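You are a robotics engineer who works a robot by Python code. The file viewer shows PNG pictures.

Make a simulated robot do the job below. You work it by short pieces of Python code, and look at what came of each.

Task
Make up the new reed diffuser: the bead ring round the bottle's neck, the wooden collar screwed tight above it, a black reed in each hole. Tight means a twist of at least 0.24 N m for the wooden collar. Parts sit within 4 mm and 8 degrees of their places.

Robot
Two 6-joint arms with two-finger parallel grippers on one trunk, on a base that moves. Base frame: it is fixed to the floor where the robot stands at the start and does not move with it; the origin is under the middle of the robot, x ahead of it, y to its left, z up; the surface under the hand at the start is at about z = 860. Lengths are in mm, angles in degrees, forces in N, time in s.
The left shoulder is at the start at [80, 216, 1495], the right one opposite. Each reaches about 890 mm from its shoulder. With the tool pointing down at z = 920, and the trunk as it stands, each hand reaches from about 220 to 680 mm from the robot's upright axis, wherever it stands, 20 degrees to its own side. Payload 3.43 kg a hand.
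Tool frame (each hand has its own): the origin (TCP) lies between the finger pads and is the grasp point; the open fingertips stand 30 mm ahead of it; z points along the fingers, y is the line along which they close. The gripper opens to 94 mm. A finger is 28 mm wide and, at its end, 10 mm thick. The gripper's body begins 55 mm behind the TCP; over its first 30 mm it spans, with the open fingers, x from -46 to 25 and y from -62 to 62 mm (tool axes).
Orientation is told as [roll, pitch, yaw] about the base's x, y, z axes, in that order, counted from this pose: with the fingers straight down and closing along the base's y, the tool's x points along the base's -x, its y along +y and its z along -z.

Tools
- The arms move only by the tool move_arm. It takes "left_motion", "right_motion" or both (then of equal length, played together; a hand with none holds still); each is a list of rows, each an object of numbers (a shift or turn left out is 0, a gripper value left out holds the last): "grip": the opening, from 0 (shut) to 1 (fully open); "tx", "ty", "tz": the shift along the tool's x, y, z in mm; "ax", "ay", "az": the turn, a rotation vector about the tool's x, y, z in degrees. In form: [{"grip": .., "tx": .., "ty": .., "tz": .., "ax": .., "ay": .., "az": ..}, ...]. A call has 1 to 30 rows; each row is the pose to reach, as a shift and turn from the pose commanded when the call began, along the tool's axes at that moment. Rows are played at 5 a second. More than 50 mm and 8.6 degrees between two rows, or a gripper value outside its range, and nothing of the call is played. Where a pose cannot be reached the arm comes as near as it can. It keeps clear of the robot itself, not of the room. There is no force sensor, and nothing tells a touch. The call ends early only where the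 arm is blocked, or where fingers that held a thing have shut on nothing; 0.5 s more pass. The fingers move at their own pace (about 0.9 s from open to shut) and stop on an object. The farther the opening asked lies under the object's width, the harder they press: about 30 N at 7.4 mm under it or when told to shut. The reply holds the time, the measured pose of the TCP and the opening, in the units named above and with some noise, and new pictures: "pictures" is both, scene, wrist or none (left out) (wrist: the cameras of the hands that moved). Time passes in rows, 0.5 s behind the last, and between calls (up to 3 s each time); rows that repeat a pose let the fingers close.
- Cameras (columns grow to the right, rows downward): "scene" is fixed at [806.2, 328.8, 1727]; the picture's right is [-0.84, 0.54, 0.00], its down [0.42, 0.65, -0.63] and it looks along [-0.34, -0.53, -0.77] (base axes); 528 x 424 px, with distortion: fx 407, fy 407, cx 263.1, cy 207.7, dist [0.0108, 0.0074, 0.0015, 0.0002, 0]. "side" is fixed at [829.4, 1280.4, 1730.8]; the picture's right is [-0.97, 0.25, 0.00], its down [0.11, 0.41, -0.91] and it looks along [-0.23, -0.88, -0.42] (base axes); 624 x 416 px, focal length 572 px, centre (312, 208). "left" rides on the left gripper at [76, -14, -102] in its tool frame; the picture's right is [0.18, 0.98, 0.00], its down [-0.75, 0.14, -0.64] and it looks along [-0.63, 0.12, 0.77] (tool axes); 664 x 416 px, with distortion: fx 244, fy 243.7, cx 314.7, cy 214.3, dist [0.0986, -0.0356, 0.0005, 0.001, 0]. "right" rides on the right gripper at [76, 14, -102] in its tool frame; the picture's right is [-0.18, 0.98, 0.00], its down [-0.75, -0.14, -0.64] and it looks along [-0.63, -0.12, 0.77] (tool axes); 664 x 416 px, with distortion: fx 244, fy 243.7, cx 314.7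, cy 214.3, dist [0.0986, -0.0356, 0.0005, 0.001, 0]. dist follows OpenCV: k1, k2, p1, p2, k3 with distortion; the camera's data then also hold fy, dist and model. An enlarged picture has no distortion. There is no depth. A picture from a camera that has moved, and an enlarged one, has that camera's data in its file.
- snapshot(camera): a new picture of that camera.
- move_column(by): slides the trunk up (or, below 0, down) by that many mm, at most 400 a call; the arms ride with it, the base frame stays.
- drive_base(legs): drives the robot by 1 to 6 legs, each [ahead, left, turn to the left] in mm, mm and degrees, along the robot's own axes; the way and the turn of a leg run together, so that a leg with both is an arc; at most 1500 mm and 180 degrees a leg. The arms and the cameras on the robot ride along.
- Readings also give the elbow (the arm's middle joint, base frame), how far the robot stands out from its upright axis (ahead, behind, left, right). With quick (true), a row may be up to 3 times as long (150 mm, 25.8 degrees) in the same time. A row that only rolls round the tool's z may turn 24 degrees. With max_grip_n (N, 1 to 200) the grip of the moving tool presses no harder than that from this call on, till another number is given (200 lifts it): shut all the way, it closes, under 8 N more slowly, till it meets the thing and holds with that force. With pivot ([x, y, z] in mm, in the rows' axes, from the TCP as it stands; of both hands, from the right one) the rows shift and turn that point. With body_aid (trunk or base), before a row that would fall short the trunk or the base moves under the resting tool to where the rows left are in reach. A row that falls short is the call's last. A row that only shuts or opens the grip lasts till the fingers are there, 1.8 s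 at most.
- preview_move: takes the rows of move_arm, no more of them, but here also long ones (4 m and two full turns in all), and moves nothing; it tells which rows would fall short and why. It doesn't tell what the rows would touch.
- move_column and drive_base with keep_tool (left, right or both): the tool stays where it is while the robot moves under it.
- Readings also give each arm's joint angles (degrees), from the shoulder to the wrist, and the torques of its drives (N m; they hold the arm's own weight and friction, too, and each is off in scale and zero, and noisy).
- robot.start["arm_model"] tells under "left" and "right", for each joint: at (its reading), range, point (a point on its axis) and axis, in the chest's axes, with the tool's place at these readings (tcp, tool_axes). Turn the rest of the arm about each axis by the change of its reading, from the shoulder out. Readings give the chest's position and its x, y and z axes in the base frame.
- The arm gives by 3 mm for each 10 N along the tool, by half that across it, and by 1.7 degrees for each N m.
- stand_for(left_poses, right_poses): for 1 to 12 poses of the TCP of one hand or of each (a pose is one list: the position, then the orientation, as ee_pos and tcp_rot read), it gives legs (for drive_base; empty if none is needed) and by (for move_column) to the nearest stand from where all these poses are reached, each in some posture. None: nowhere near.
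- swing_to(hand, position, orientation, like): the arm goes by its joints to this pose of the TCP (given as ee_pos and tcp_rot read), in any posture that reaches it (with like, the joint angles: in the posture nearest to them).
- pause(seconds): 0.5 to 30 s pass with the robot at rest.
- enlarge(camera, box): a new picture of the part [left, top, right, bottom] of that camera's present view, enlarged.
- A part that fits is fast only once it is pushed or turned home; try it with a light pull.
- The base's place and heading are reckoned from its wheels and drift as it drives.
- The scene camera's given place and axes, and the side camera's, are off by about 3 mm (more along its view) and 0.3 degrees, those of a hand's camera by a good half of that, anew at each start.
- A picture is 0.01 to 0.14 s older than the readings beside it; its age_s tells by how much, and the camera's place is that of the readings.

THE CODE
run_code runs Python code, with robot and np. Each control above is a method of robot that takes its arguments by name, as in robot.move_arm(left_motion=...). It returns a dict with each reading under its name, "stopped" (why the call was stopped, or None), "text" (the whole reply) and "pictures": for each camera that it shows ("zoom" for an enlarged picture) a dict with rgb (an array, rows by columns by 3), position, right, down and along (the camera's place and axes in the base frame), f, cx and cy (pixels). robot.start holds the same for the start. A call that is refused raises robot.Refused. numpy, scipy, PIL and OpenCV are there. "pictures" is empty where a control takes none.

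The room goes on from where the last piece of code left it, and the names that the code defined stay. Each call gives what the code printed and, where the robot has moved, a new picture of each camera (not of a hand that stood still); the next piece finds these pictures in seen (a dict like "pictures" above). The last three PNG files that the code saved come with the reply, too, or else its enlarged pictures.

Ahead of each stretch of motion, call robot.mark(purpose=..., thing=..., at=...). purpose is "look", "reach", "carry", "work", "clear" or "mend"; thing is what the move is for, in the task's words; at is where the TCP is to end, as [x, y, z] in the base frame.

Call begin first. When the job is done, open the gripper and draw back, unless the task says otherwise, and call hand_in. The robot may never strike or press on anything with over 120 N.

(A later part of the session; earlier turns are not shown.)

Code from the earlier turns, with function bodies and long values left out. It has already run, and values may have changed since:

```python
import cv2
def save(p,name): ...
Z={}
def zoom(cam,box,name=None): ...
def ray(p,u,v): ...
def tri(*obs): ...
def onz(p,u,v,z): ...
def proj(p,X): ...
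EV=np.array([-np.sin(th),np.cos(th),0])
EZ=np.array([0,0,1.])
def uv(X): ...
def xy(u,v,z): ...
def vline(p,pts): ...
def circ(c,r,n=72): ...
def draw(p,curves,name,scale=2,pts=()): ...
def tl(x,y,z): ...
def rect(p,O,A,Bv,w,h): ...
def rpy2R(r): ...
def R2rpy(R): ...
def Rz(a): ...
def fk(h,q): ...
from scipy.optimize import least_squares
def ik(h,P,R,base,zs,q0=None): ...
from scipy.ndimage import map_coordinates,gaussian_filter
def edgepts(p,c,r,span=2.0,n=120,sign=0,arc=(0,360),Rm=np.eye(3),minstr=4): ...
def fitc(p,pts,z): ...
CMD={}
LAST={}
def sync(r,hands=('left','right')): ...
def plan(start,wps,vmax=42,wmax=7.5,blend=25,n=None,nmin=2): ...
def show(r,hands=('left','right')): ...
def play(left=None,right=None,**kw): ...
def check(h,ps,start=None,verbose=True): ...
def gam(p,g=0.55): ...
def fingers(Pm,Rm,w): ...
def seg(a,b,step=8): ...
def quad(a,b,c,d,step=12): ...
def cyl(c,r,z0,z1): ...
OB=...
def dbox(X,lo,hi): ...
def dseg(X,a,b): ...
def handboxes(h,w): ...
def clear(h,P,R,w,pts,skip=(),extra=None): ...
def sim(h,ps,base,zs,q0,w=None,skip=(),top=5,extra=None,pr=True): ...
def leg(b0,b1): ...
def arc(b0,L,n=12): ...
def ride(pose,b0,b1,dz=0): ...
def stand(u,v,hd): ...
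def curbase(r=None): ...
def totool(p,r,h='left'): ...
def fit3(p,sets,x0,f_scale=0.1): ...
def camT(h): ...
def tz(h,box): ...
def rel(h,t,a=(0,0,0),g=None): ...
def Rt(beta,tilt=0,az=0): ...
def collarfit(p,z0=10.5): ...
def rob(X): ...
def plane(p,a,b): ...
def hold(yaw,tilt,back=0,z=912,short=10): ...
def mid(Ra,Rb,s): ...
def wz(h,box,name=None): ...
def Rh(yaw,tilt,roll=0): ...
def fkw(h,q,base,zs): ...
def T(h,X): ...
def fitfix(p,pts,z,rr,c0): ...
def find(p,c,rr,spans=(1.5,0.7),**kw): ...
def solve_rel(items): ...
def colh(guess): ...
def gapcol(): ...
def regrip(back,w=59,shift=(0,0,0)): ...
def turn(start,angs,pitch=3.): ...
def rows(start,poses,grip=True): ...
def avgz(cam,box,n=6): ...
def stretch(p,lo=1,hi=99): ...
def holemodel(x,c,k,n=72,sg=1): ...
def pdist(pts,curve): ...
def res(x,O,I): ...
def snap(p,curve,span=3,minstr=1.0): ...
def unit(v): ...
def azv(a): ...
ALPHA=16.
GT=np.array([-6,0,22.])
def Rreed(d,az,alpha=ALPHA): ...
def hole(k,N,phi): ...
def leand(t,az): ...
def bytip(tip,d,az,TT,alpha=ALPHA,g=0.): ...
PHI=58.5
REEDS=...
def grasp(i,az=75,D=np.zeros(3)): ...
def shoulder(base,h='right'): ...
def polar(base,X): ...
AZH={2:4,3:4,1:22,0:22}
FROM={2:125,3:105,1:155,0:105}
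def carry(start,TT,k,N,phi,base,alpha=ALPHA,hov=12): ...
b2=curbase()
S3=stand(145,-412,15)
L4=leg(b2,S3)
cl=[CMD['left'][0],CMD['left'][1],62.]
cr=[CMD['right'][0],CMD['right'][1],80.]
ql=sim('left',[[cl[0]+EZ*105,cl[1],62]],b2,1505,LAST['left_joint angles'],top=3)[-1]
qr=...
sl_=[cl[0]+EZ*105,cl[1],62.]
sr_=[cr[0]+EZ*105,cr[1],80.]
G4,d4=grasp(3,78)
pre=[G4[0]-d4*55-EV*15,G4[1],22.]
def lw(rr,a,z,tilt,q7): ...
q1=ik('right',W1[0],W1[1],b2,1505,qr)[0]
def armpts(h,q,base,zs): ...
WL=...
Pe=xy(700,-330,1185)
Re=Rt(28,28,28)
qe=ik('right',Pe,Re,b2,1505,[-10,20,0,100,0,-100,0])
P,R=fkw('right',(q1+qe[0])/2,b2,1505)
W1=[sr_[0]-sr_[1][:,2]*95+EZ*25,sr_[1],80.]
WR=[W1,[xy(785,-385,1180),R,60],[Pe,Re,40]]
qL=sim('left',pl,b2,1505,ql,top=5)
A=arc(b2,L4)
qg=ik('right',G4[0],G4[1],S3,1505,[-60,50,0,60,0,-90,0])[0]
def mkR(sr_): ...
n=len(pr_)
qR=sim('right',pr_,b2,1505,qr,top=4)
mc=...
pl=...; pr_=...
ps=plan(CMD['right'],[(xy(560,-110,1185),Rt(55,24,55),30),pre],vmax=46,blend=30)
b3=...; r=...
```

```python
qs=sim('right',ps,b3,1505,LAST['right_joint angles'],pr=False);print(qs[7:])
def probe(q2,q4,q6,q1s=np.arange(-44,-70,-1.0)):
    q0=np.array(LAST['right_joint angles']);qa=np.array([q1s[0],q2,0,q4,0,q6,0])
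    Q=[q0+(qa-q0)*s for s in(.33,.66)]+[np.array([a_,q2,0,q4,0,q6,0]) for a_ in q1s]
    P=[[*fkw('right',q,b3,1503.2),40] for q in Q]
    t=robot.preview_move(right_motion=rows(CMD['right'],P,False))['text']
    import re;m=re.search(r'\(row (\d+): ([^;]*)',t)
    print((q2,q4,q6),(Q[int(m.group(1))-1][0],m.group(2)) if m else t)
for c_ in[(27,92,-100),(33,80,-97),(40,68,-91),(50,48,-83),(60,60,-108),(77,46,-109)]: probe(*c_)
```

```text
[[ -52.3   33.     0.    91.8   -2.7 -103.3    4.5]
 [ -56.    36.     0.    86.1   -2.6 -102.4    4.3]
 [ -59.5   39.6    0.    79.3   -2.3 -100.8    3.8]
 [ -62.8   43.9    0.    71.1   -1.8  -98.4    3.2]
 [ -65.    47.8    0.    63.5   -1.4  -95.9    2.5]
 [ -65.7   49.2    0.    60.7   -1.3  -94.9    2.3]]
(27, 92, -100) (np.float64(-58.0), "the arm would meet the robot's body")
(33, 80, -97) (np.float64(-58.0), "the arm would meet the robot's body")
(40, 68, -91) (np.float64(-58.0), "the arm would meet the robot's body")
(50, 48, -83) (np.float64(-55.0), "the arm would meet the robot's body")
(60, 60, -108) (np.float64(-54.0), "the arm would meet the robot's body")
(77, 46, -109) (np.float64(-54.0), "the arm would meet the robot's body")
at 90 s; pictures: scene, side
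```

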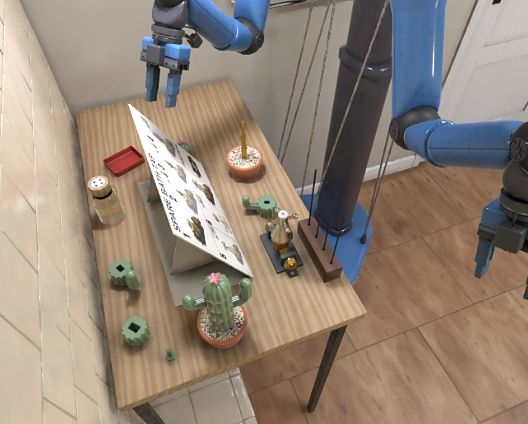

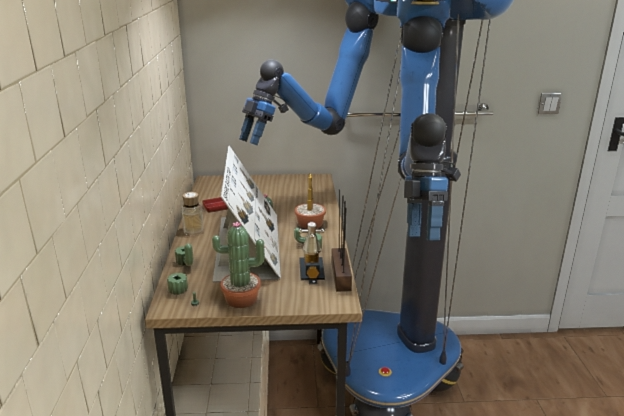

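```python
sh=shoulder(b3);hd=33.;c_=sh-Rz(hd-12)@np.array([79.7,-215.6,0]);S4=(float(c_[0]),float(c_[1]),hd-12)
r=robot.drive_base(legs=[leg(b3,S4)]);show(r);sync(r);b3=curbase();ZS=r['chest position'][2];print(b3,uv([*b3[:2],0]),uv(shoulder(b3)),uv(sh))
ps=plan(CMD['right'],[pre],vmax=44)
sim('right',ps,b3,ZS,LAST['right_joint angles'],top=4)
if r['stopped'] is None and check('right',ps):
    r=play(right=ps);b3=curbase()
    pA=tz('right',[215,0,415,190]);zoom('scene',[285,120,385,290],'r_sc3');zoom('side',[300,160,390,295],'r_si3')
```

```text
t 92.2 stopped None base [-6.8, -469.0, 20.8] chest [-4.2, -469.9, 1504.4]
left [24.6, 269.3, 1173.2] [18.6, -10.4, 25.0] w 61.9 q [65.7, 22.6, 0.0, 108.5, -0.2, -109.9, -59.9] tau [-0.36, 13.59, 0.25, 5.66, -0.12, 0.46, 0.11]
right [491.7, -329.3, 1186.5] [0.2, -27.8, 48.3] w 41.5 q [-19.7, 14.6, 0.0, 121.7, 4.2, -108.8, -5.7] tau [-0.34, 10.64, 0.13, 8.37, 0.09, 0.88, -0.06]
(-4.2, -469.9, 20.731062212488034) [  93.6 -460.5    0. ] [ 277.2 -598.8    0. ] [ 276.6 -600.1    0. ]
right ikerr 0 qmin [ -47.9   15.1    0.    61.3   -1.5 -108.9   -5. ] qmax [-21.2  48.9   0.  121.1   3.5 -95.2   2.3] 
   [('reed3', (33, 'f-', 9)), ('reed2', (36, 'f+', 6)), ('reed4', (39, 'f+', 9)), ('reed1', (45, 'f+', 5))]
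10 rows: every row is in reach
t 94.9 stopped None base [-6.6, -469.0, 20.8] chest [-4.1, -469.6, 1505.1]
right [391.3, -27.9, 1173.4] [-0.7, -14.9, 66.4] w 21.4 q [-47.9, 49.2, 0.0, 61.0, -1.3, -95.3, 2.1] tau [0.27, 18.53, -0.07, 10.16, 0.01, 0.38, -0.06]
 err [-0.2  0.8  1.7]
at 95 s; pictures: scene, right, left, side, 247_zoom.png, 248_zoom.png, 249_zoom.png
```

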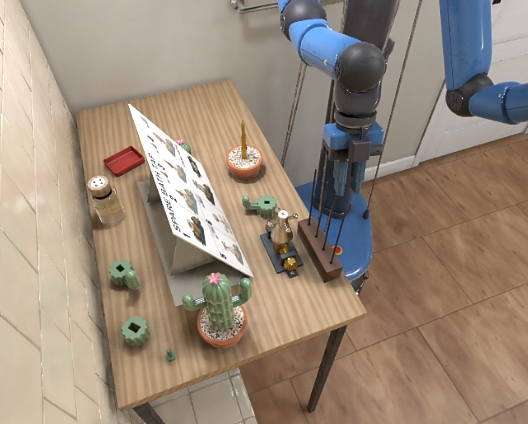

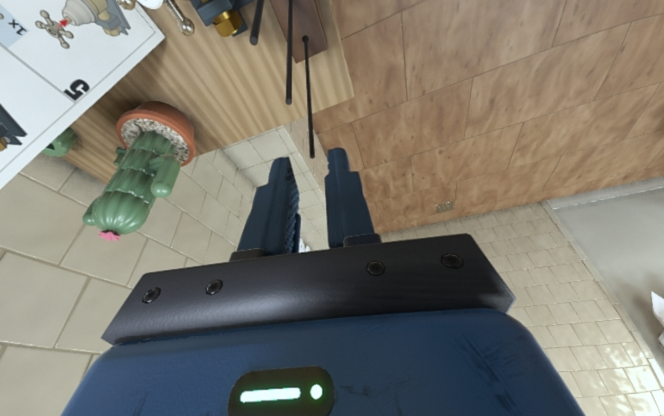

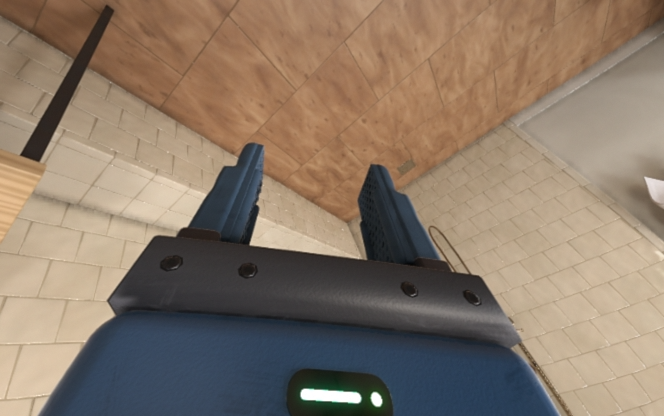

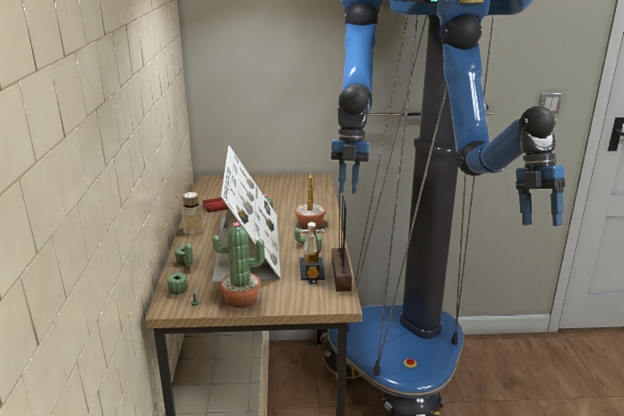

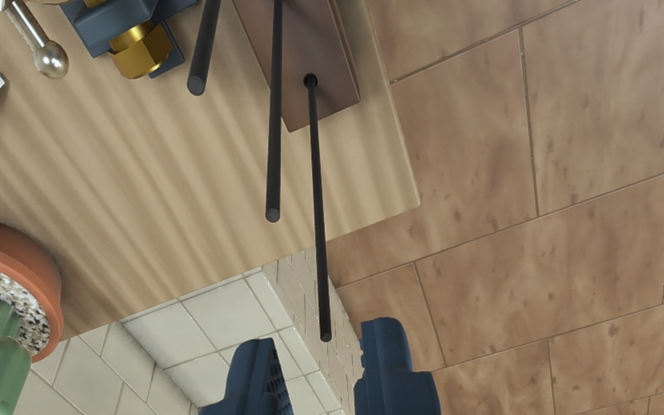

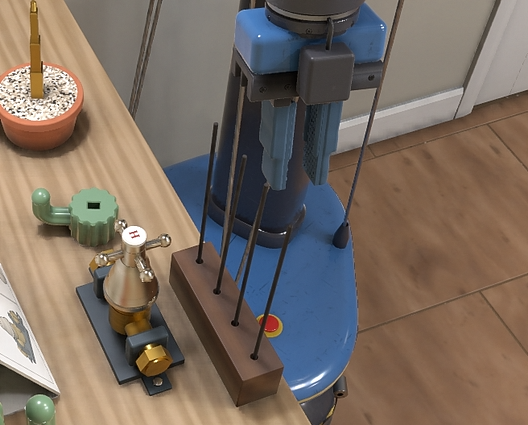

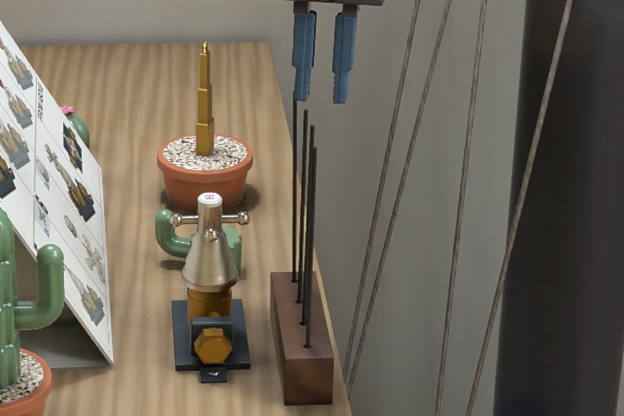

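```python
fa=onz(pA,272,338,30);fb=onz(pA,361,322,30);print(fa,fb)
CR=camT('right');CR['position']=CR['position']-[0,(fa[1]+fb[1])/2,0];print(CR['position'])
def inworld(p,P,R,T=None):
    q=dict(p);T=T or CR;q['position']=P+R@T['position']
    for k in('right','down','along'):q[k]=R@T[k]
    return q
def nowpose(h='right'):
    P=(np.array(LAST[h+'_ee_pos'])+CMD[h][0])/2;return P,mid(rpy2R(LAST[h+'_tcp_rot']),CMD[h][1],.5)
P,R=CMD['right'][0],nowpose()[1];w=inworld(pA,P,R)
for nm,px,z,ref in[('top4',(326,337),1107,REEDS[3][1]),('top3',(272.5,215),1107,REEDS[2][1]),('top2',(196,86),1107,REEDS[1][1]),('hole4',(310.5,80.5),908.5,REEDS[3][0]),('corner',(290,132),908.5,np.array([425.8,7,908]))]:
    X=onz(w,*px,z);print(nm,uv(X),uv(X-ref))
a,b=Z['r_sc3'],Z['r_si3']
print('fixed: top4',uv(tri((a,290,226),(b,314.5,147))[0]),'hole4',uv(tri((a,253.5,356.5),(b,307.5,346.5))[0]))
fs=zoom('scene',[325,165,375,220],'fs');fi=zoom('side',[325,172,375,218],'fi')
F=fingers(P,R,21.4)
draw(gam(fs,.7),F,'o1.png');draw(gam(fi,.7),F,'o2.png');
```

```text
[ 13.5 -13.   30. ] [13.7 10.1 30. ]
[  76.     15.45 -102.  ]
top4 [ 396.6   77.7 1107. ] [ 4.8 -1.   0. ]
top3 [ 393.5   32.5 1107. ] [ 3.9 -0.6  0. ]
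top2 [ 395.4   -1.3 1107. ] [3.2 0.2 0. ]
hole4 [397.7  74.9 908.5] [ 4.5 -0.2  0.5]
corner [418.8  93.8 908.5] [ 3.8 -1.5  0.5]
fixed: top4 [ 393.3   76.4 1105.8] hole4 [394.2  71.8 906.3]
at 95 s; pictures: o1.png, o2.png
```

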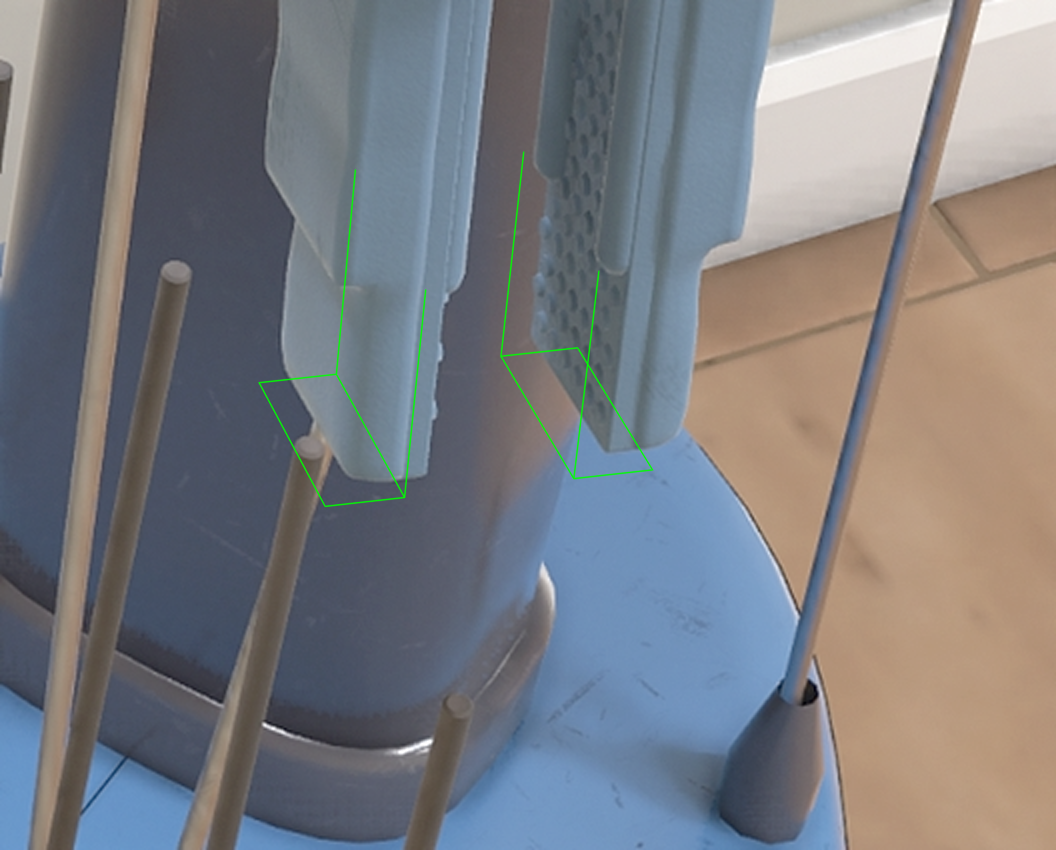

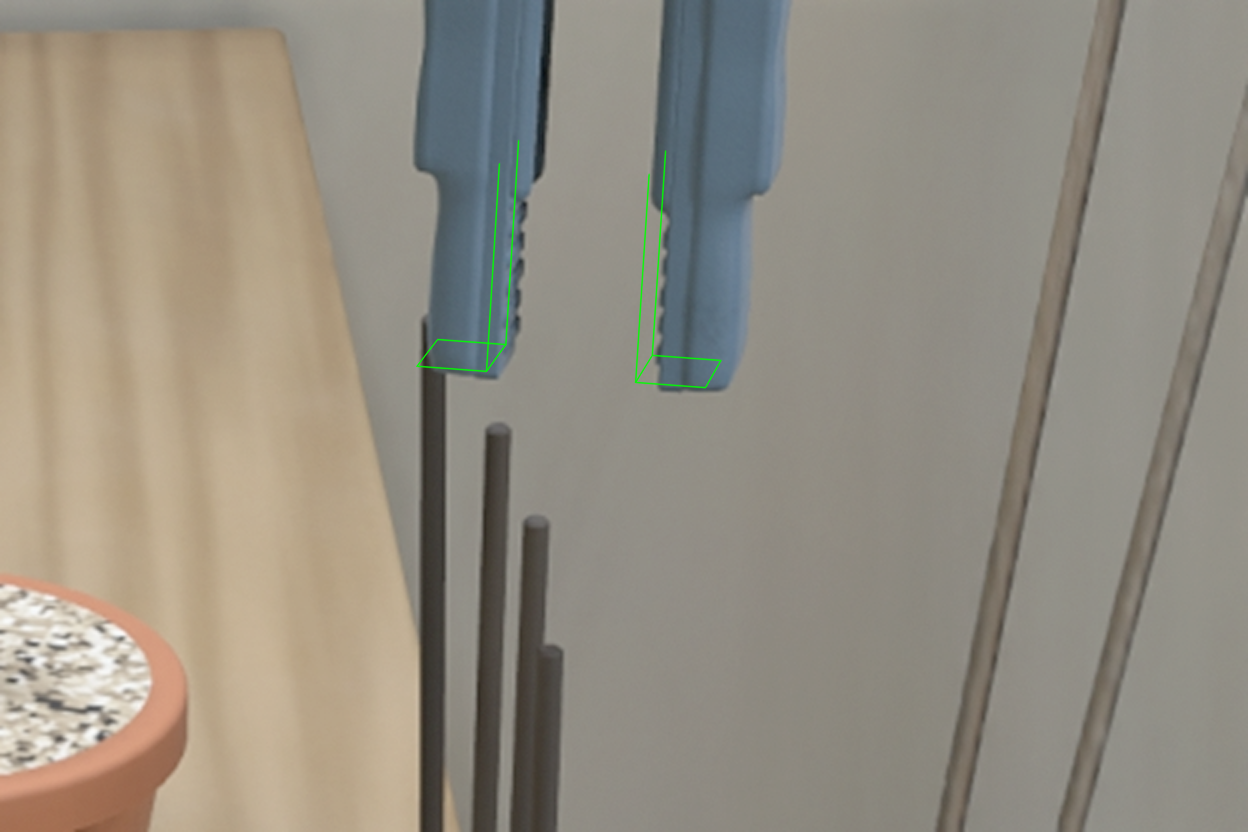

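```python
DR=xy(4.2,-0.3,0)
REEDS=[(b_+DR,t_+DR) for b_,t_ in REEDS];REEDS[3]=(xy(397.7,74.9,908.5),xy(396.6,78.2,1107))
for i in range(4):OB['reed%d'%(i+1)]=seg(*REEDS[i])
def grasp(i,az=78):
    b_,t_=REEDS[i];d=unit(b_-t_);R=Rreed(d,az);return [t_+d*12.5-R@GT,R,0.],d
G,d=grasp(3)
ps=plan(CMD['right'],[(G[0]-d*30,G[1],18),(G[0],G[1],16)],vmax=22,blend=8)+[G]
if check('right',ps):
    r=play(right=ps)
    pA=tz('right',[215,0,415,200]);zoom('scene',[305,175,375,275]);zoom('side',[315,185,375,280])
```

```text
6 rows: every row is in reach
t 96.8 stopped None base [-6.6, -469.0, 20.8] chest [-4.0, -469.7, 1505.1]
right [401.5, -15.3, 1114.0] [-0.5, -15.0, 66.4] w 2.6 q [-47.6, 50.4, 0.0, 48.1, -1.0, -83.4, 2.0] tau [-0.36, 19.0, 0.19, 9.99, 0.01, 0.49, -0.03]
 err [ 2.1  1.4 -0.2]
at 97 s; pictures: scene, right, side, 255_zoom.png, 256_zoom.png, 257_zoom.png
```

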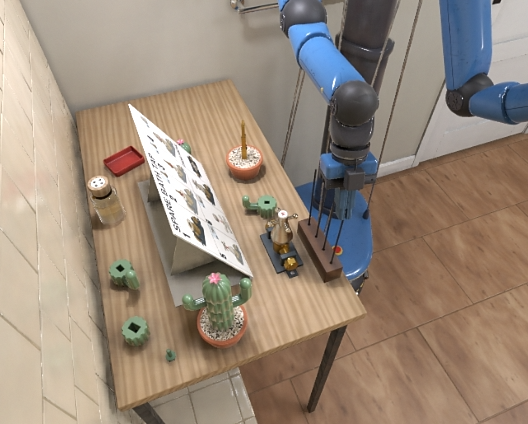

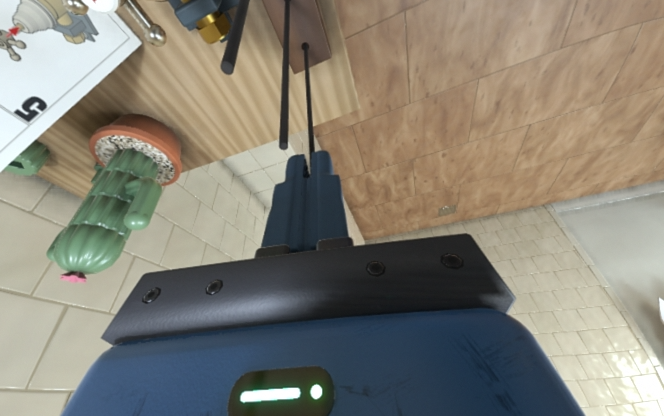

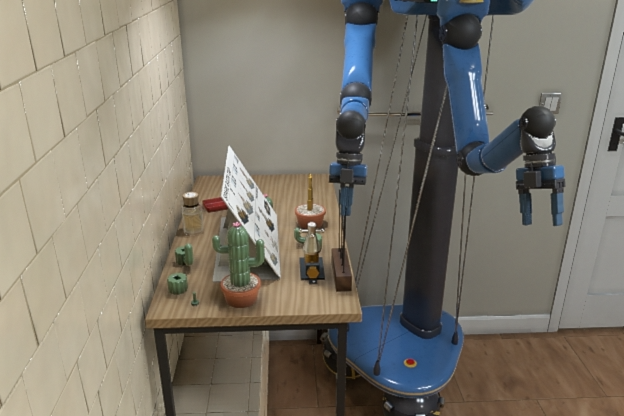

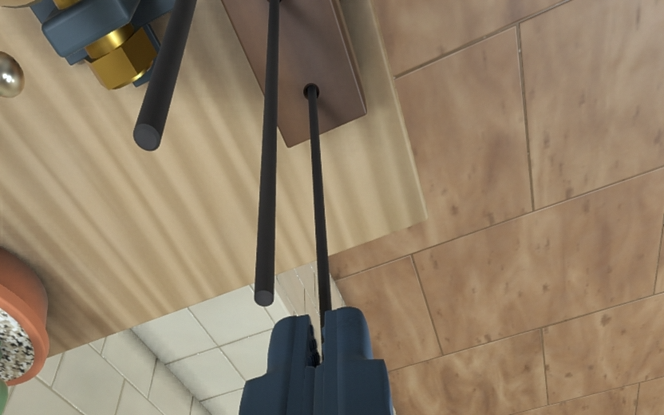

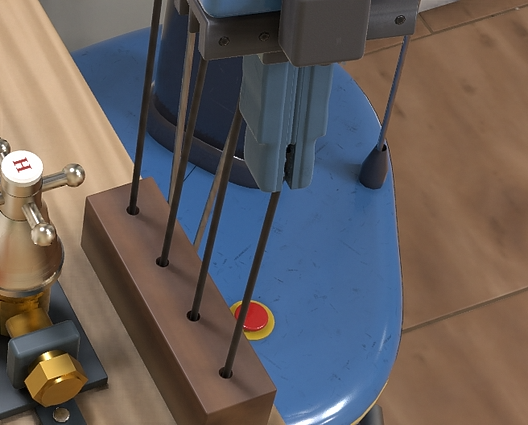

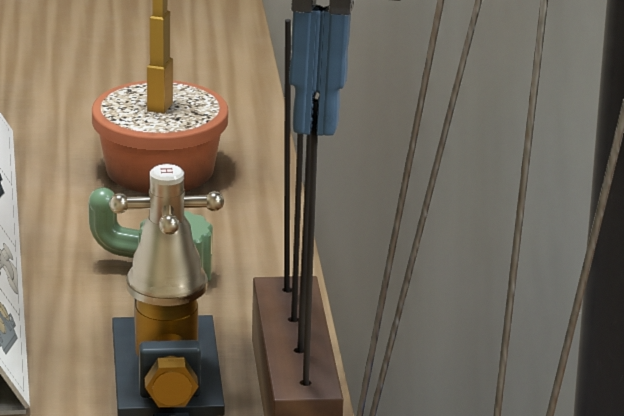

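```python
NK=xy(863,-290,991)
TT=GT+230*np.array([np.sin(np.radians(ALPHA)),0,np.cos(np.radians(ALPHA))])
def carry(start,TT,k,N,phi,base,alpha=ALPHA,end=None,hov=10):
    tip0=start[0]+start[1]@TT;o,d=hole(k,N,phi);r0,a0=polar(base,tip0);sh=shoulder(base)
    d0=start[1]@np.array([np.sin(np.radians(alpha)),0,np.cos(np.radians(alpha))])
    def pw(rr,a,z,lean=0): return bytip(sh+rr*azv(a)+EZ*z,leand(lean,a),a-2,TT,alpha)
    W=[[start[0]-d0*75,start[1],0.],pw(max(r0+10,668),a0-3,1040),pw(712,60,1152),pw(712,46,1156,-1),
       bytip(o+azv(FROM[k])*42+EZ*50,d,AZH[k]+3,TT,alpha),bytip(o-d*hov if end is None else o+end,d,AZH[k],TT,alpha)]
    return plan(start,W,vmax=44,wmax=8,blend=13)
k=2;ps=carry(CMD['right'],TT,k,NK,PHI,b3,end=azv(150)*16+EZ*18)
ex=lambda P,R:{'reed':(P+R@GT,P+R@TT,2)}
sim('right',ps,b3,1505,LAST['right_joint angles'],4,skip=['reed4','block','edge'],extra=ex)
o,dd=hole(k,NK,PHI)
if check('right',ps):
    robot.mark(purpose='carry',thing='black reed',at=bytip(o+dd*124,dd,AZH[k],TT)[0].round(1).tolist())
    r=play(right=ps)
    pA=tz('right',[245,0,365,80]);zoom('scene',[55,130,135,210],'s2');zoom('side',[155,150,235,215],'s1')
```

```text
right ikerr 0 qmin [ -47.7   50.5    0.    45.5   -1.1 -112.5    1.8] qmax [  7.9  77.3   0.   60.9   3.1 -85.1  22.4] 
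   [('reed3', (23, 'f-', 0)), ('wall', (25, 'box', 21)), ('card', (32, 'reed', 12)), ('reed2', (55, 'f-', 0)), ('strut', (59, 'reed', 12))]
22 rows: every row is in reach
t 101.8 stopped None base [-6.6, -469.0, 20.8] chest [-4.0, -469.5, 1505.1]
right [788.3, -486.0, 1255.0] [5.7, -7.8, -8.8] w 2.6 q [7.7, 58.3, 0.0, 58.8, 2.6, -107.8, 22.4] tau [-0.47, 20.37, 0.05, 8.99, 0.04, 0.22, -0.03]
 err [ 3.   1.6 -1.4]
at 102 s; pictures: scene, right, side, 261_zoom.png, 262_zoom.png, 263_zoom.png
```

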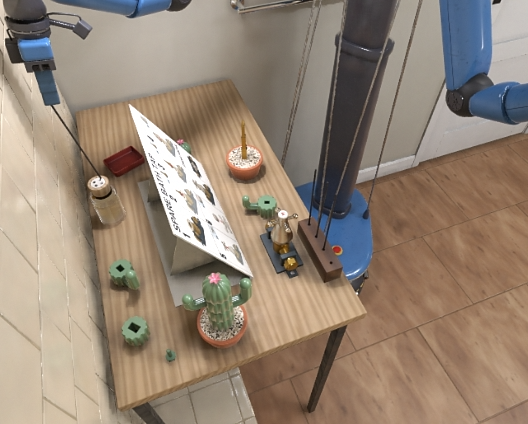

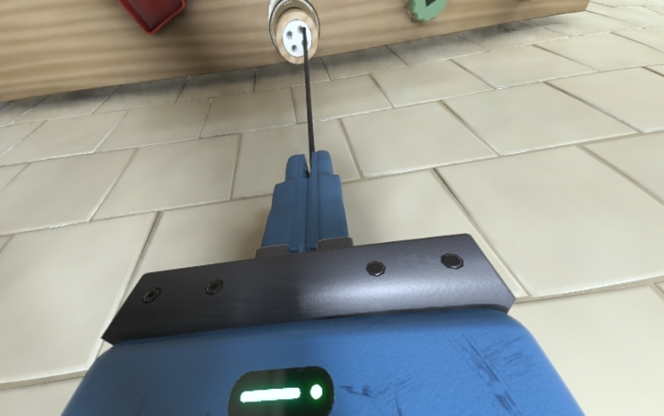

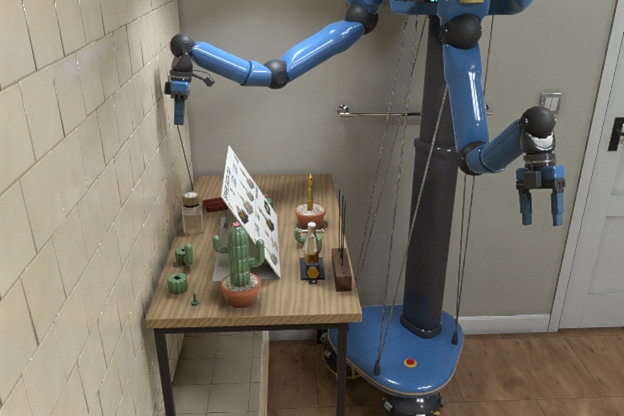

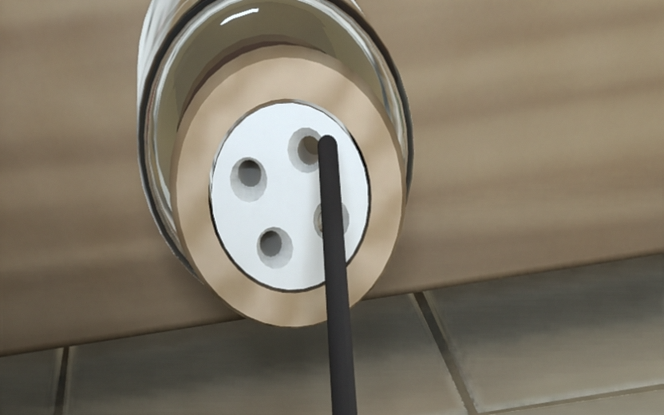

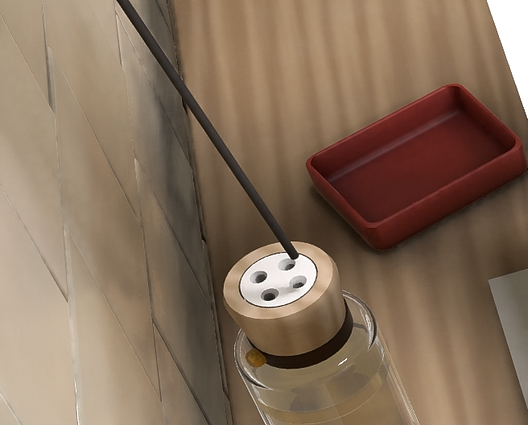

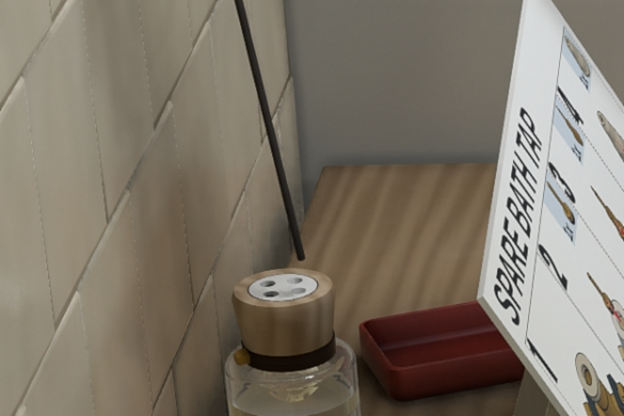

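```python
def reedline(p,a,b,half=14):
    """a: rough tip pixel, b: rough pixel up the reed; returns tip-end pixel and a pixel up the line"""
    G=gaussian_filter(p['rgb'].astype(float).mean(2),.7);a=np.array(a,float);b=np.array(b,float)
    for it in range(3):
        t=unit(b-a);nn=np.array([t[1],-t[0]]);s=np.arange(-half,half+.01,.25);C=[];Wd=[]
        for l in np.linspace(25,np.linalg.norm(b-a),40):
            P=a+t*l+np.outer(s,nn)
            if P.min()<1 or P[:,0].max()>G.shape[1]-2 or P[:,1].max()>G.shape[0]-2: continue
            gr=np.gradient(map_coordinates(G,[P[:,1],P[:,0]],order=3));i,j=gr.argmin(),gr.argmax()
            if j>i: C.append((P[i]+P[j])/2);Wd.append(s[j]-s[i])
        C=np.array(C);Wd=np.array(Wd);ok=np.abs(Wd-np.median(Wd))<max(1.5,.22*np.median(Wd));C=C[ok]
        vx,vy,x0,y0=cv2.fitLine(C.astype(np.float32),cv2.DIST_L1,0,.01,.01).ravel();t2=np.array([vx,vy],float);t2*=np.sign(t2@t);m=np.array([x0,y0],float)
        a=m+t2*((a-m)@t2);b=m+t2*((b-m)@t2)
    s=np.arange(-9,9,.1);P=a-np.outer(s,t2);gr=np.gradient(map_coordinates(G,[P[:,1],P[:,0]],order=3))
    return P[gr.argmax()],b,float(np.median(Wd))
def insertc(p,px,z=991):
    c=onz(p,*px,z).astype(float);return find(p,c,16.9,spans=(1.2,.6),sign=-1,minstr=3)
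def views(N,tipw):
    P,R=nowpose();h=inworld(zoom('right',[250,0,358,68]),CMD['right'][0],R)
    return [h,zoom('scene',[62,140,132,200]),zoom('side',[160,160,230,208])]
V=views(None,None)
Nh,e=insertc(V[0],proj(V[0],onz(inworld(pA,CMD['right'][0],nowpose()[1]),291,196,991))[0])
Nsc3,e2=insertc(V[1],proj(V[1],onz(Z['s2'],278.5,279.5,991))[0]);Nsi3,e3=insertc(V[2],proj(V[2],onz(Z['s1'],283,287,991))[0]);print(uv(Nh),uv(Nsc3),uv(Nsi3),e,e2,e3)
def shifted(V,Nh):
    out=[V[0]]
    for p,N in zip(V[1:],(Nsc3,Nsi3)): q=dict(p);q['position']=np.array(p['position'])+Nh-N;out.append(q)
    return out
W=shifted(V,Nh);W0=shifted([inworld(pA,CMD['right'][0],nowpose()[1]),Z['s2'],Z['s1']],Nh)
t0=tri((W0[0],327,142),(W0[1],294,256),(W0[2],301.5,259));print(t0)
def measure(W,tip,d,use=(0,1,2),px=None):
    obs=[];pl=[]
    for i,p in enumerate(W):
        if i not in use: continue
        view=unit(tip-p['position']);sc=p['f']/((tip-p['position'])@p['along'])
        a=proj(p,tip)[0];b=proj(p,tip-d*(90 if i==0 else 70))[0];t=unit(b-a)
        off=np.linalg.norm(proj(p,tip+1.4*abs(view@d)*unit(d-view*(view@d)))[0]-a)
        if px and px[i] is not None: dl=np.array(px[i])-(a-t*off);a=a+dl;b=b+dl
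        e,b2_,w=reedline(p,a-t*off,b,half=max(10,4.2*sc))
        t=unit(b2_-e);obs.append((p,*(e+t*off)));pl.append(plane(p,e,b2_)[0])
    X,res=tri(*obs);dd=np.linalg.svd(np.array(pl))[2][-1];dd*=np.sign(dd@d)
    return X,res,dd,np.degrees(np.array(pl)@dd).round(2)
o,dd=hole(k,Nh,PHI)
tip,res,dr,dres=measure(W,t0[0],dd);print('tip-hole',uv(tip-o),res,'dir',uv(dr*100),'want',uv(dd*100),dres)
Rn=nowpose()[1];TTm=Rn.T@(tip-CMD['right'][0]);dT=Rn.T@dr;print('tip in tool',TTm.round(1),'at z22',(TTm-dT*(TTm[2]-22)/dT[2]).round(1),'len',(TTm[2]-22)/dT[2])
def holecurves(N,phi):
    cs=[]
    for kk in range(4):
        _,_,rim,inn=holemodel([9.45,phi-12,10,-90,3.85,2.48,2.0],N,kk,sg=-1);cs+=[rim]
    return cs
def drawall(W,N,tip,dr):
    for p,nm in zip(W,('o1.png','o2.png','o3.png')):
        im=draw(p,holecurves(N,PHI)+[np.array([tip,tip-dr*80])],None,scale=3,pts=[tip]);c=(proj(p,N+[0,0,5])[0]*3).astype(int)
        save(im[max(0,c[1]-330):c[1]+330,max(0,c[0]-400):c[0]+400],nm)
drawall(W,Nh,tip,dr)
```

```text
[ 857.4 -298.7  991. ] [ 859.5 -294.2  991. ] [ 860.6 -291.2  991. ] 0.22 0.1 0.08
(array([ 766.3, -459.8, 1009.8]), [0.3, 0.3, 0.1])
tip-hole [-7.4 16.3 18.4] [0.1, 0.0, 0.1] dir [-15.4   9.  -98.4] want [-14.8   9.1 -98.5] [-0.    0.01 -0.01]
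tip in tool [ 56.5   0.  242.8] at z22 [-8.3 -0.3 22. ] len 230.07935131657408
at 102 s; pictures: o1.png, o2.png, o3.png
```

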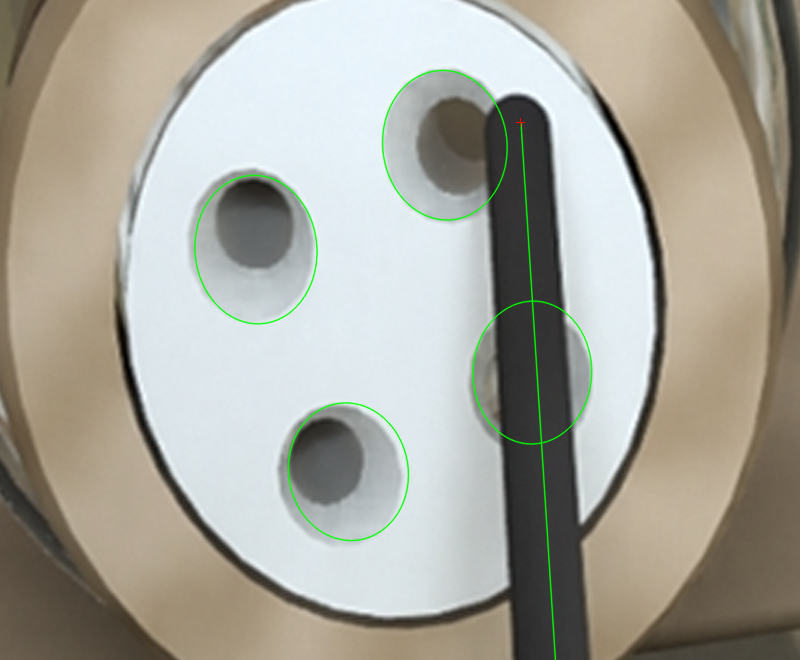

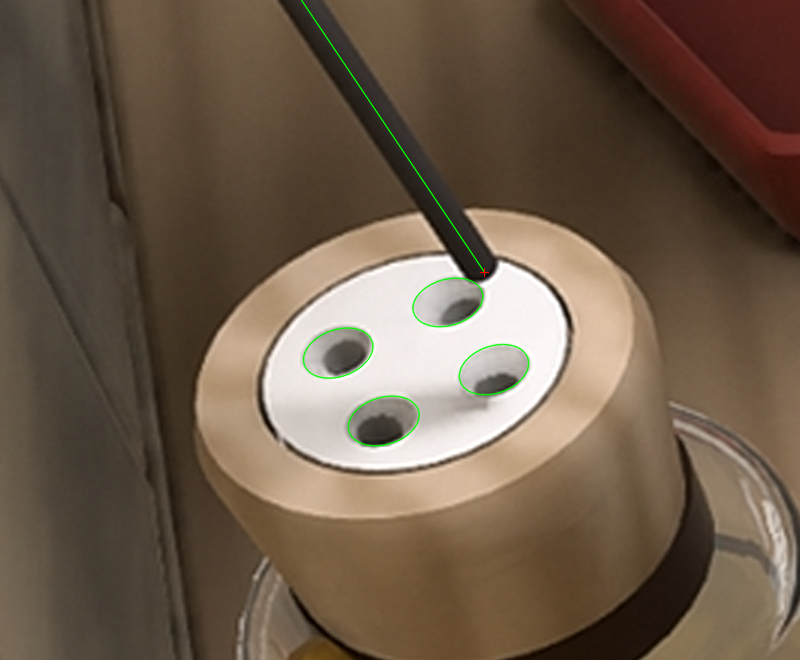

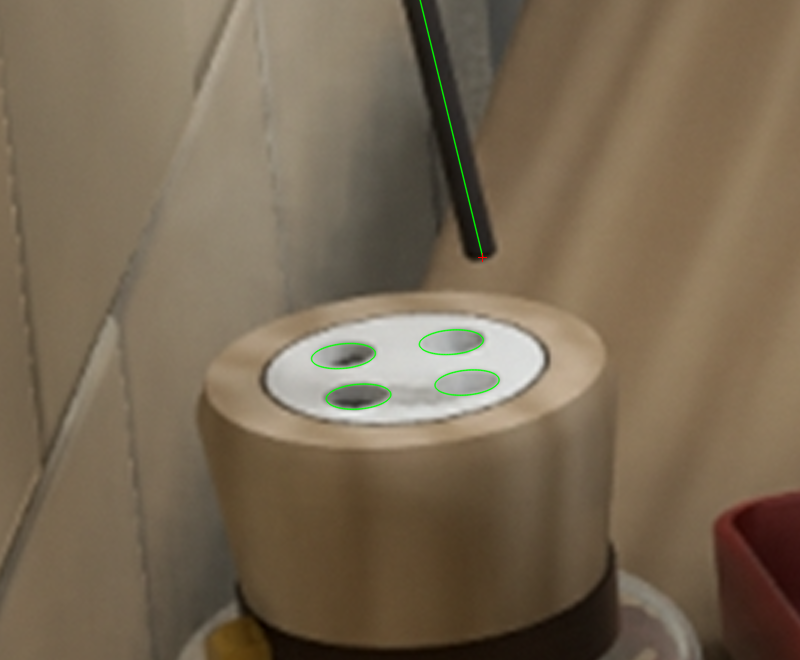

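```python
def insertc2(p,c,ks=(0,1,2,3)):
    c=np.array(c,float)
    for sp in(5,2.5):
        cur=[holecurves(c,PHI)[kk] for kk in ks]+[circ(c,16.85)];E=[snap(p,cu,span=sp,minstr=3) for cu in cur]
        f=lambda x:np.concatenate([pdist(e_,proj(p,cu+[x[0],x[1],0])) for e_,cu in zip(E,cur) if len(e_)])
        s=least_squares(f,[0.,0.],loss='cauchy',f_scale=.7);c=c+[*s.x,0]
    return c,round(float(np.median(np.abs(s.fun))),2)
Nh,e=insertc2(V[0],Nh);Nsc3,e2=insertc2(V[1],Nsc3);Nsi3,e3=insertc2(V[2],Nsi3);print(uv(Nh),uv(Nsc3),uv(Nsi3),e,e2,e3)
W=shifted(V,Nh);o,dd=hole(k,Nh,PHI);tip,res,dr,dres=measure(W,tip,dd);print(uv(tip-o),res)
mv=o-dd*4-tip
ps=plan(CMD['right'],[(CMD['right'][0]+mv-dd*5,None),(CMD['right'][0]+mv,None)],vmax=14,blend=3)
def look(tipguess,Nguess,k,px=None,ks=(0,1,2,3),use=(0,1,2)):
    V=views(None,None)
    N,_=find(V[0],np.array(Nguess,float),16.9,spans=(2.5,1.2),sign=-1,minstr=3);N,e=insertc2(V[0],N,ks)
    W=shifted(V,N);o,dd=hole(k,N,PHI);tip,res,dr,dres=measure(W,tipguess,dd,use=use,px=px)
    s=(tip-o)@dd;print('N',uv(N),e,'along',round(s,1),'lateral',uv(tip-o-s*dd),res,'angle',round(np.degrees(np.arccos(min(1,dr@dd))),2),dres)
    drawall(W,N,tip,dr);return N,o,dd,tip,dr,W
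if check('right',ps):
    r=play(right=ps)
    Nh,o,dd,tip,dr,W=look(tip+mv,Nh,k)
```

```text
[ 857.6 -299.   991. ] [ 859.6 -294.3  991. ] [ 860.6 -291.4  991. ] 1.09 0.37 0.26
[-7.5 16.7 18.5] [0.1, 0.1, 0.2]
4 rows: every row is in reach
t 103.2 stopped None base [-6.6, -469.0, 20.8] chest [-4.0, -469.6, 1505.1]
right [792.2, -503.0, 1241.9] [5.7, -7.6, -8.6] w 2.6 q [9.4, 57.2, 0.0, 58.4, 2.9, -106.5, 20.7] tau [-0.22, 19.79, 0.09, 9.14, 0.06, 0.28, 0.0]
 err [2.6 2.9 0.1]
N [ 857.8 -299.1  991. ] 1.01 along -4.4 lateral [-0.7 -0.1  0.1] [0.3, 0.2, 0.2] angle 0.35 [-0.    0.01 -0.01]
at 103 s; pictures: scene, right, side, o1.png, o2.png, o3.png
```

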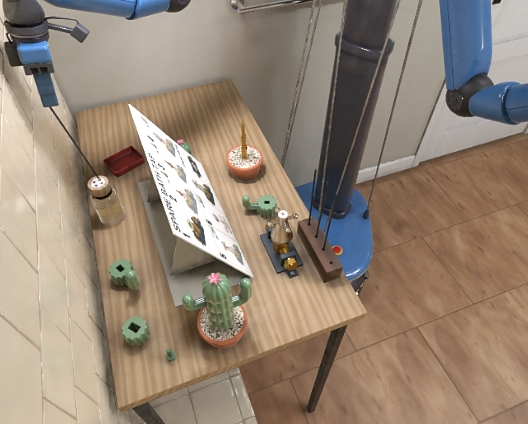

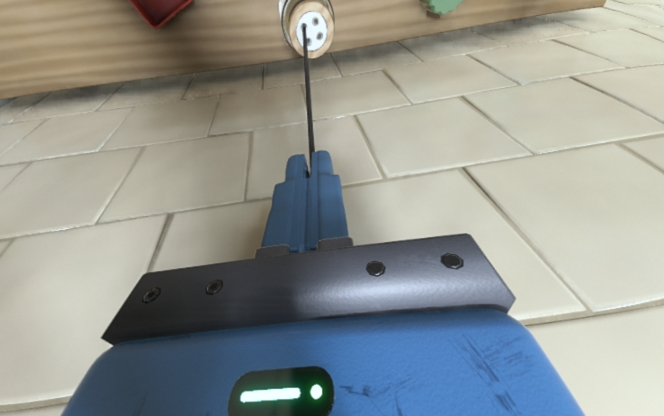

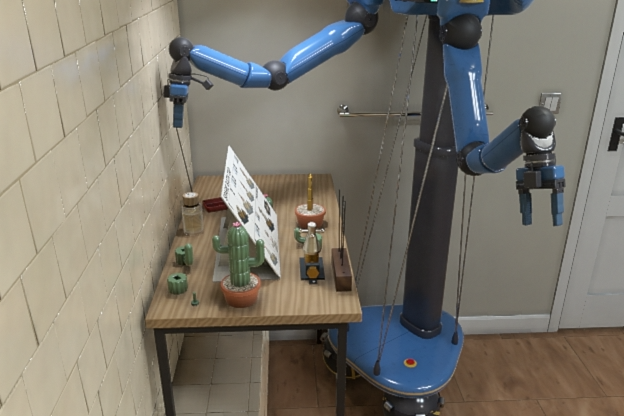

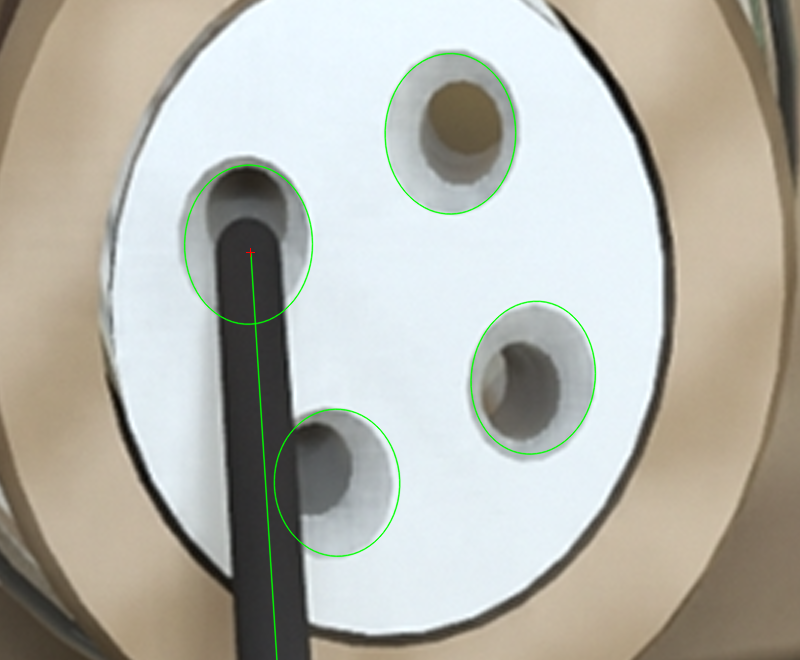

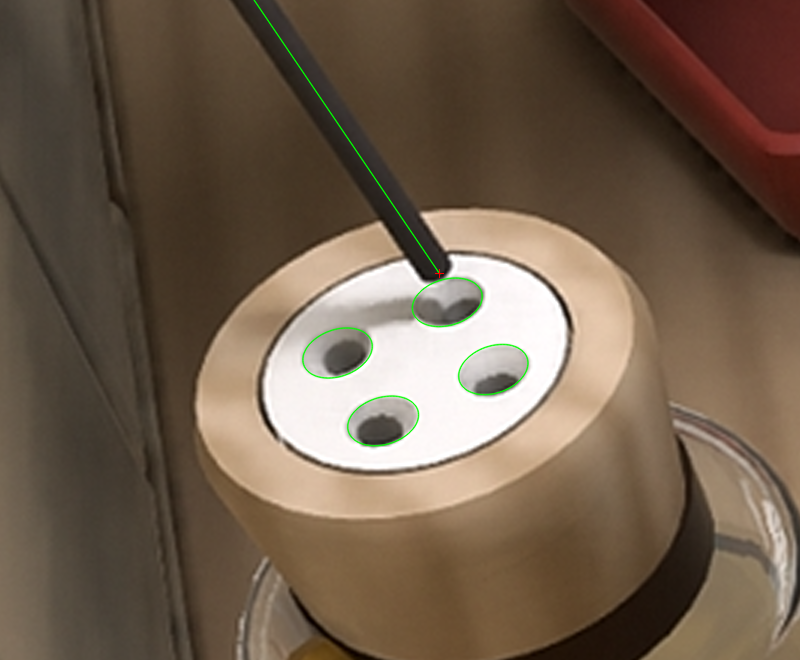

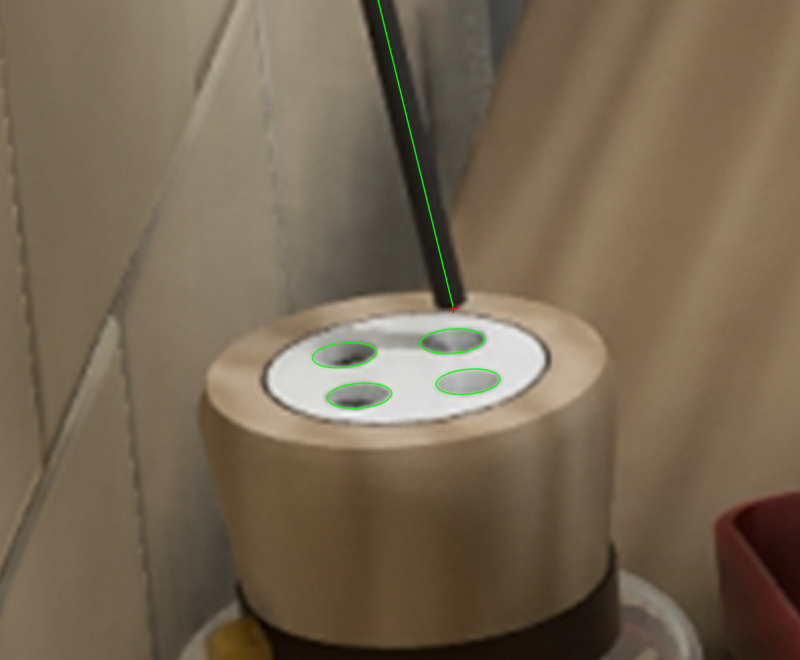

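```python
PHI=57.8
def feed(tip,o,dd,depths,gain=.8):
    s=(tip-o)@dd;P0=CMD['right'][0]-gain*(tip-o-s*dd)-s*dd
    return P0,[[P0+dd*z,CMD['right'][1],0.] for z in depths]
P0,ps=feed(tip,o,dd,(-2,2,7,16,30))
if check('right',ps):
    r=play(right=ps)
    pA=tz('right',[215,0,415,200]);zoom('scene',[70,150,145,232],'s2');zoom('side',[155,175,235,240],'s1')
```

```text
5 rows: every row is in reach
t 105.0 stopped None base [-6.6, -469.0, 20.8] chest [-3.9, -469.9, 1505.1]
right [788.1, -499.0, 1208.0] [5.7, -7.6, -8.6] w 2.6 q [9.0, 54.5, 0.0, 57.7, 2.8, -103.0, 21.0] tau [-0.16, 19.92, 0.04, 9.44, 0.04, 0.26, -0.03]
 err [2.2 2.9 0.1]
at 105 s; pictures: scene, right, side, 276_zoom.png, 277_zoom.png, 278_zoom.png
```

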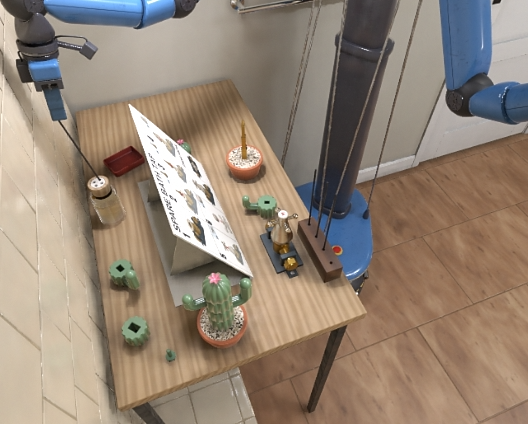

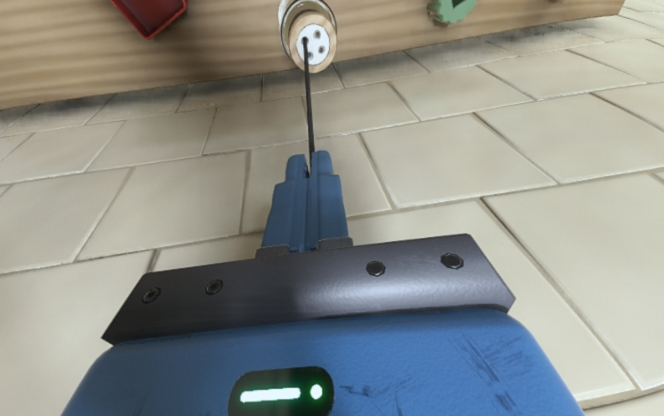

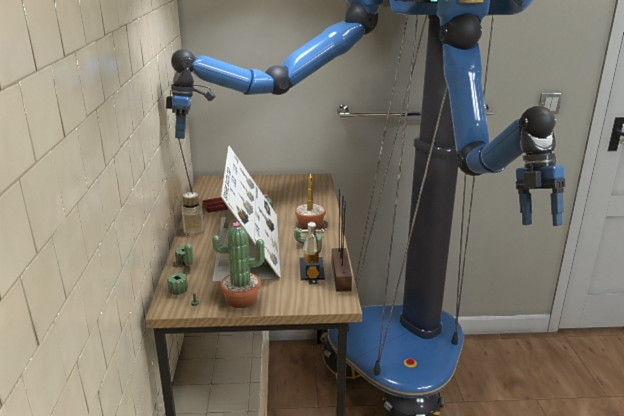

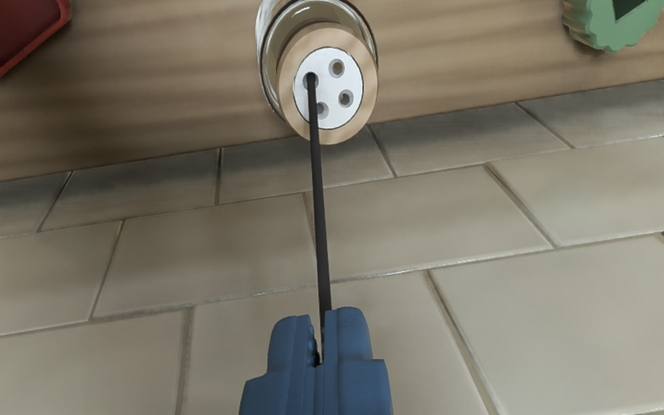

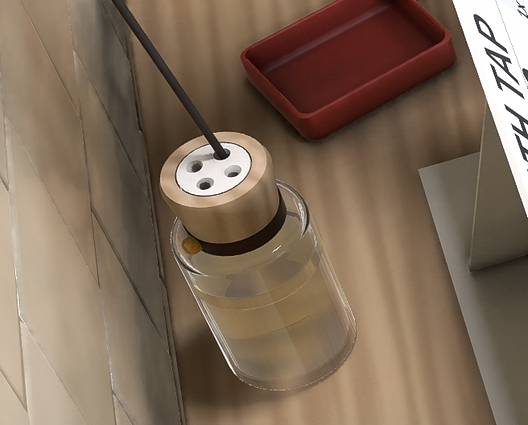

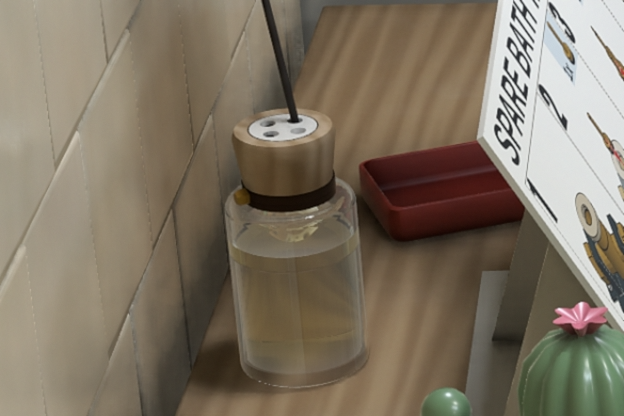

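```python
ps=[[P0+dd*z,CMD['right'][1],0.] for z in(42,66,90,106,114)]
ps.append([ps[-1][0],ps[-1][1],15.])
if check('right',ps):
    r=play(right=ps)
    pA=tz('right',[215,40,415,220]);zoom('scene',[45,110,145,232],'s2');zoom('side',[150,140,240,240],'s1')
```

```text
6 rows: every row is in reach
t 106.7 stopped None base [-6.6, -469.0, 20.8] chest [-3.9, -469.9, 1505.1]
right [775.8, -491.1, 1123.7] [6.1, -7.8, -8.7] w 14.6 q [8.0, 48.4, 0.0, 54.6, 2.8, -93.4, 21.6] tau [-0.61, 19.14, -0.01, 9.12, 0.06, 0.29, 0.02]
 err [ 0.5  0.7 -1.5]
at 107 s; pictures: scene, right, side, 282_zoom.png, 283_zoom.png, 284_zoom.png
```

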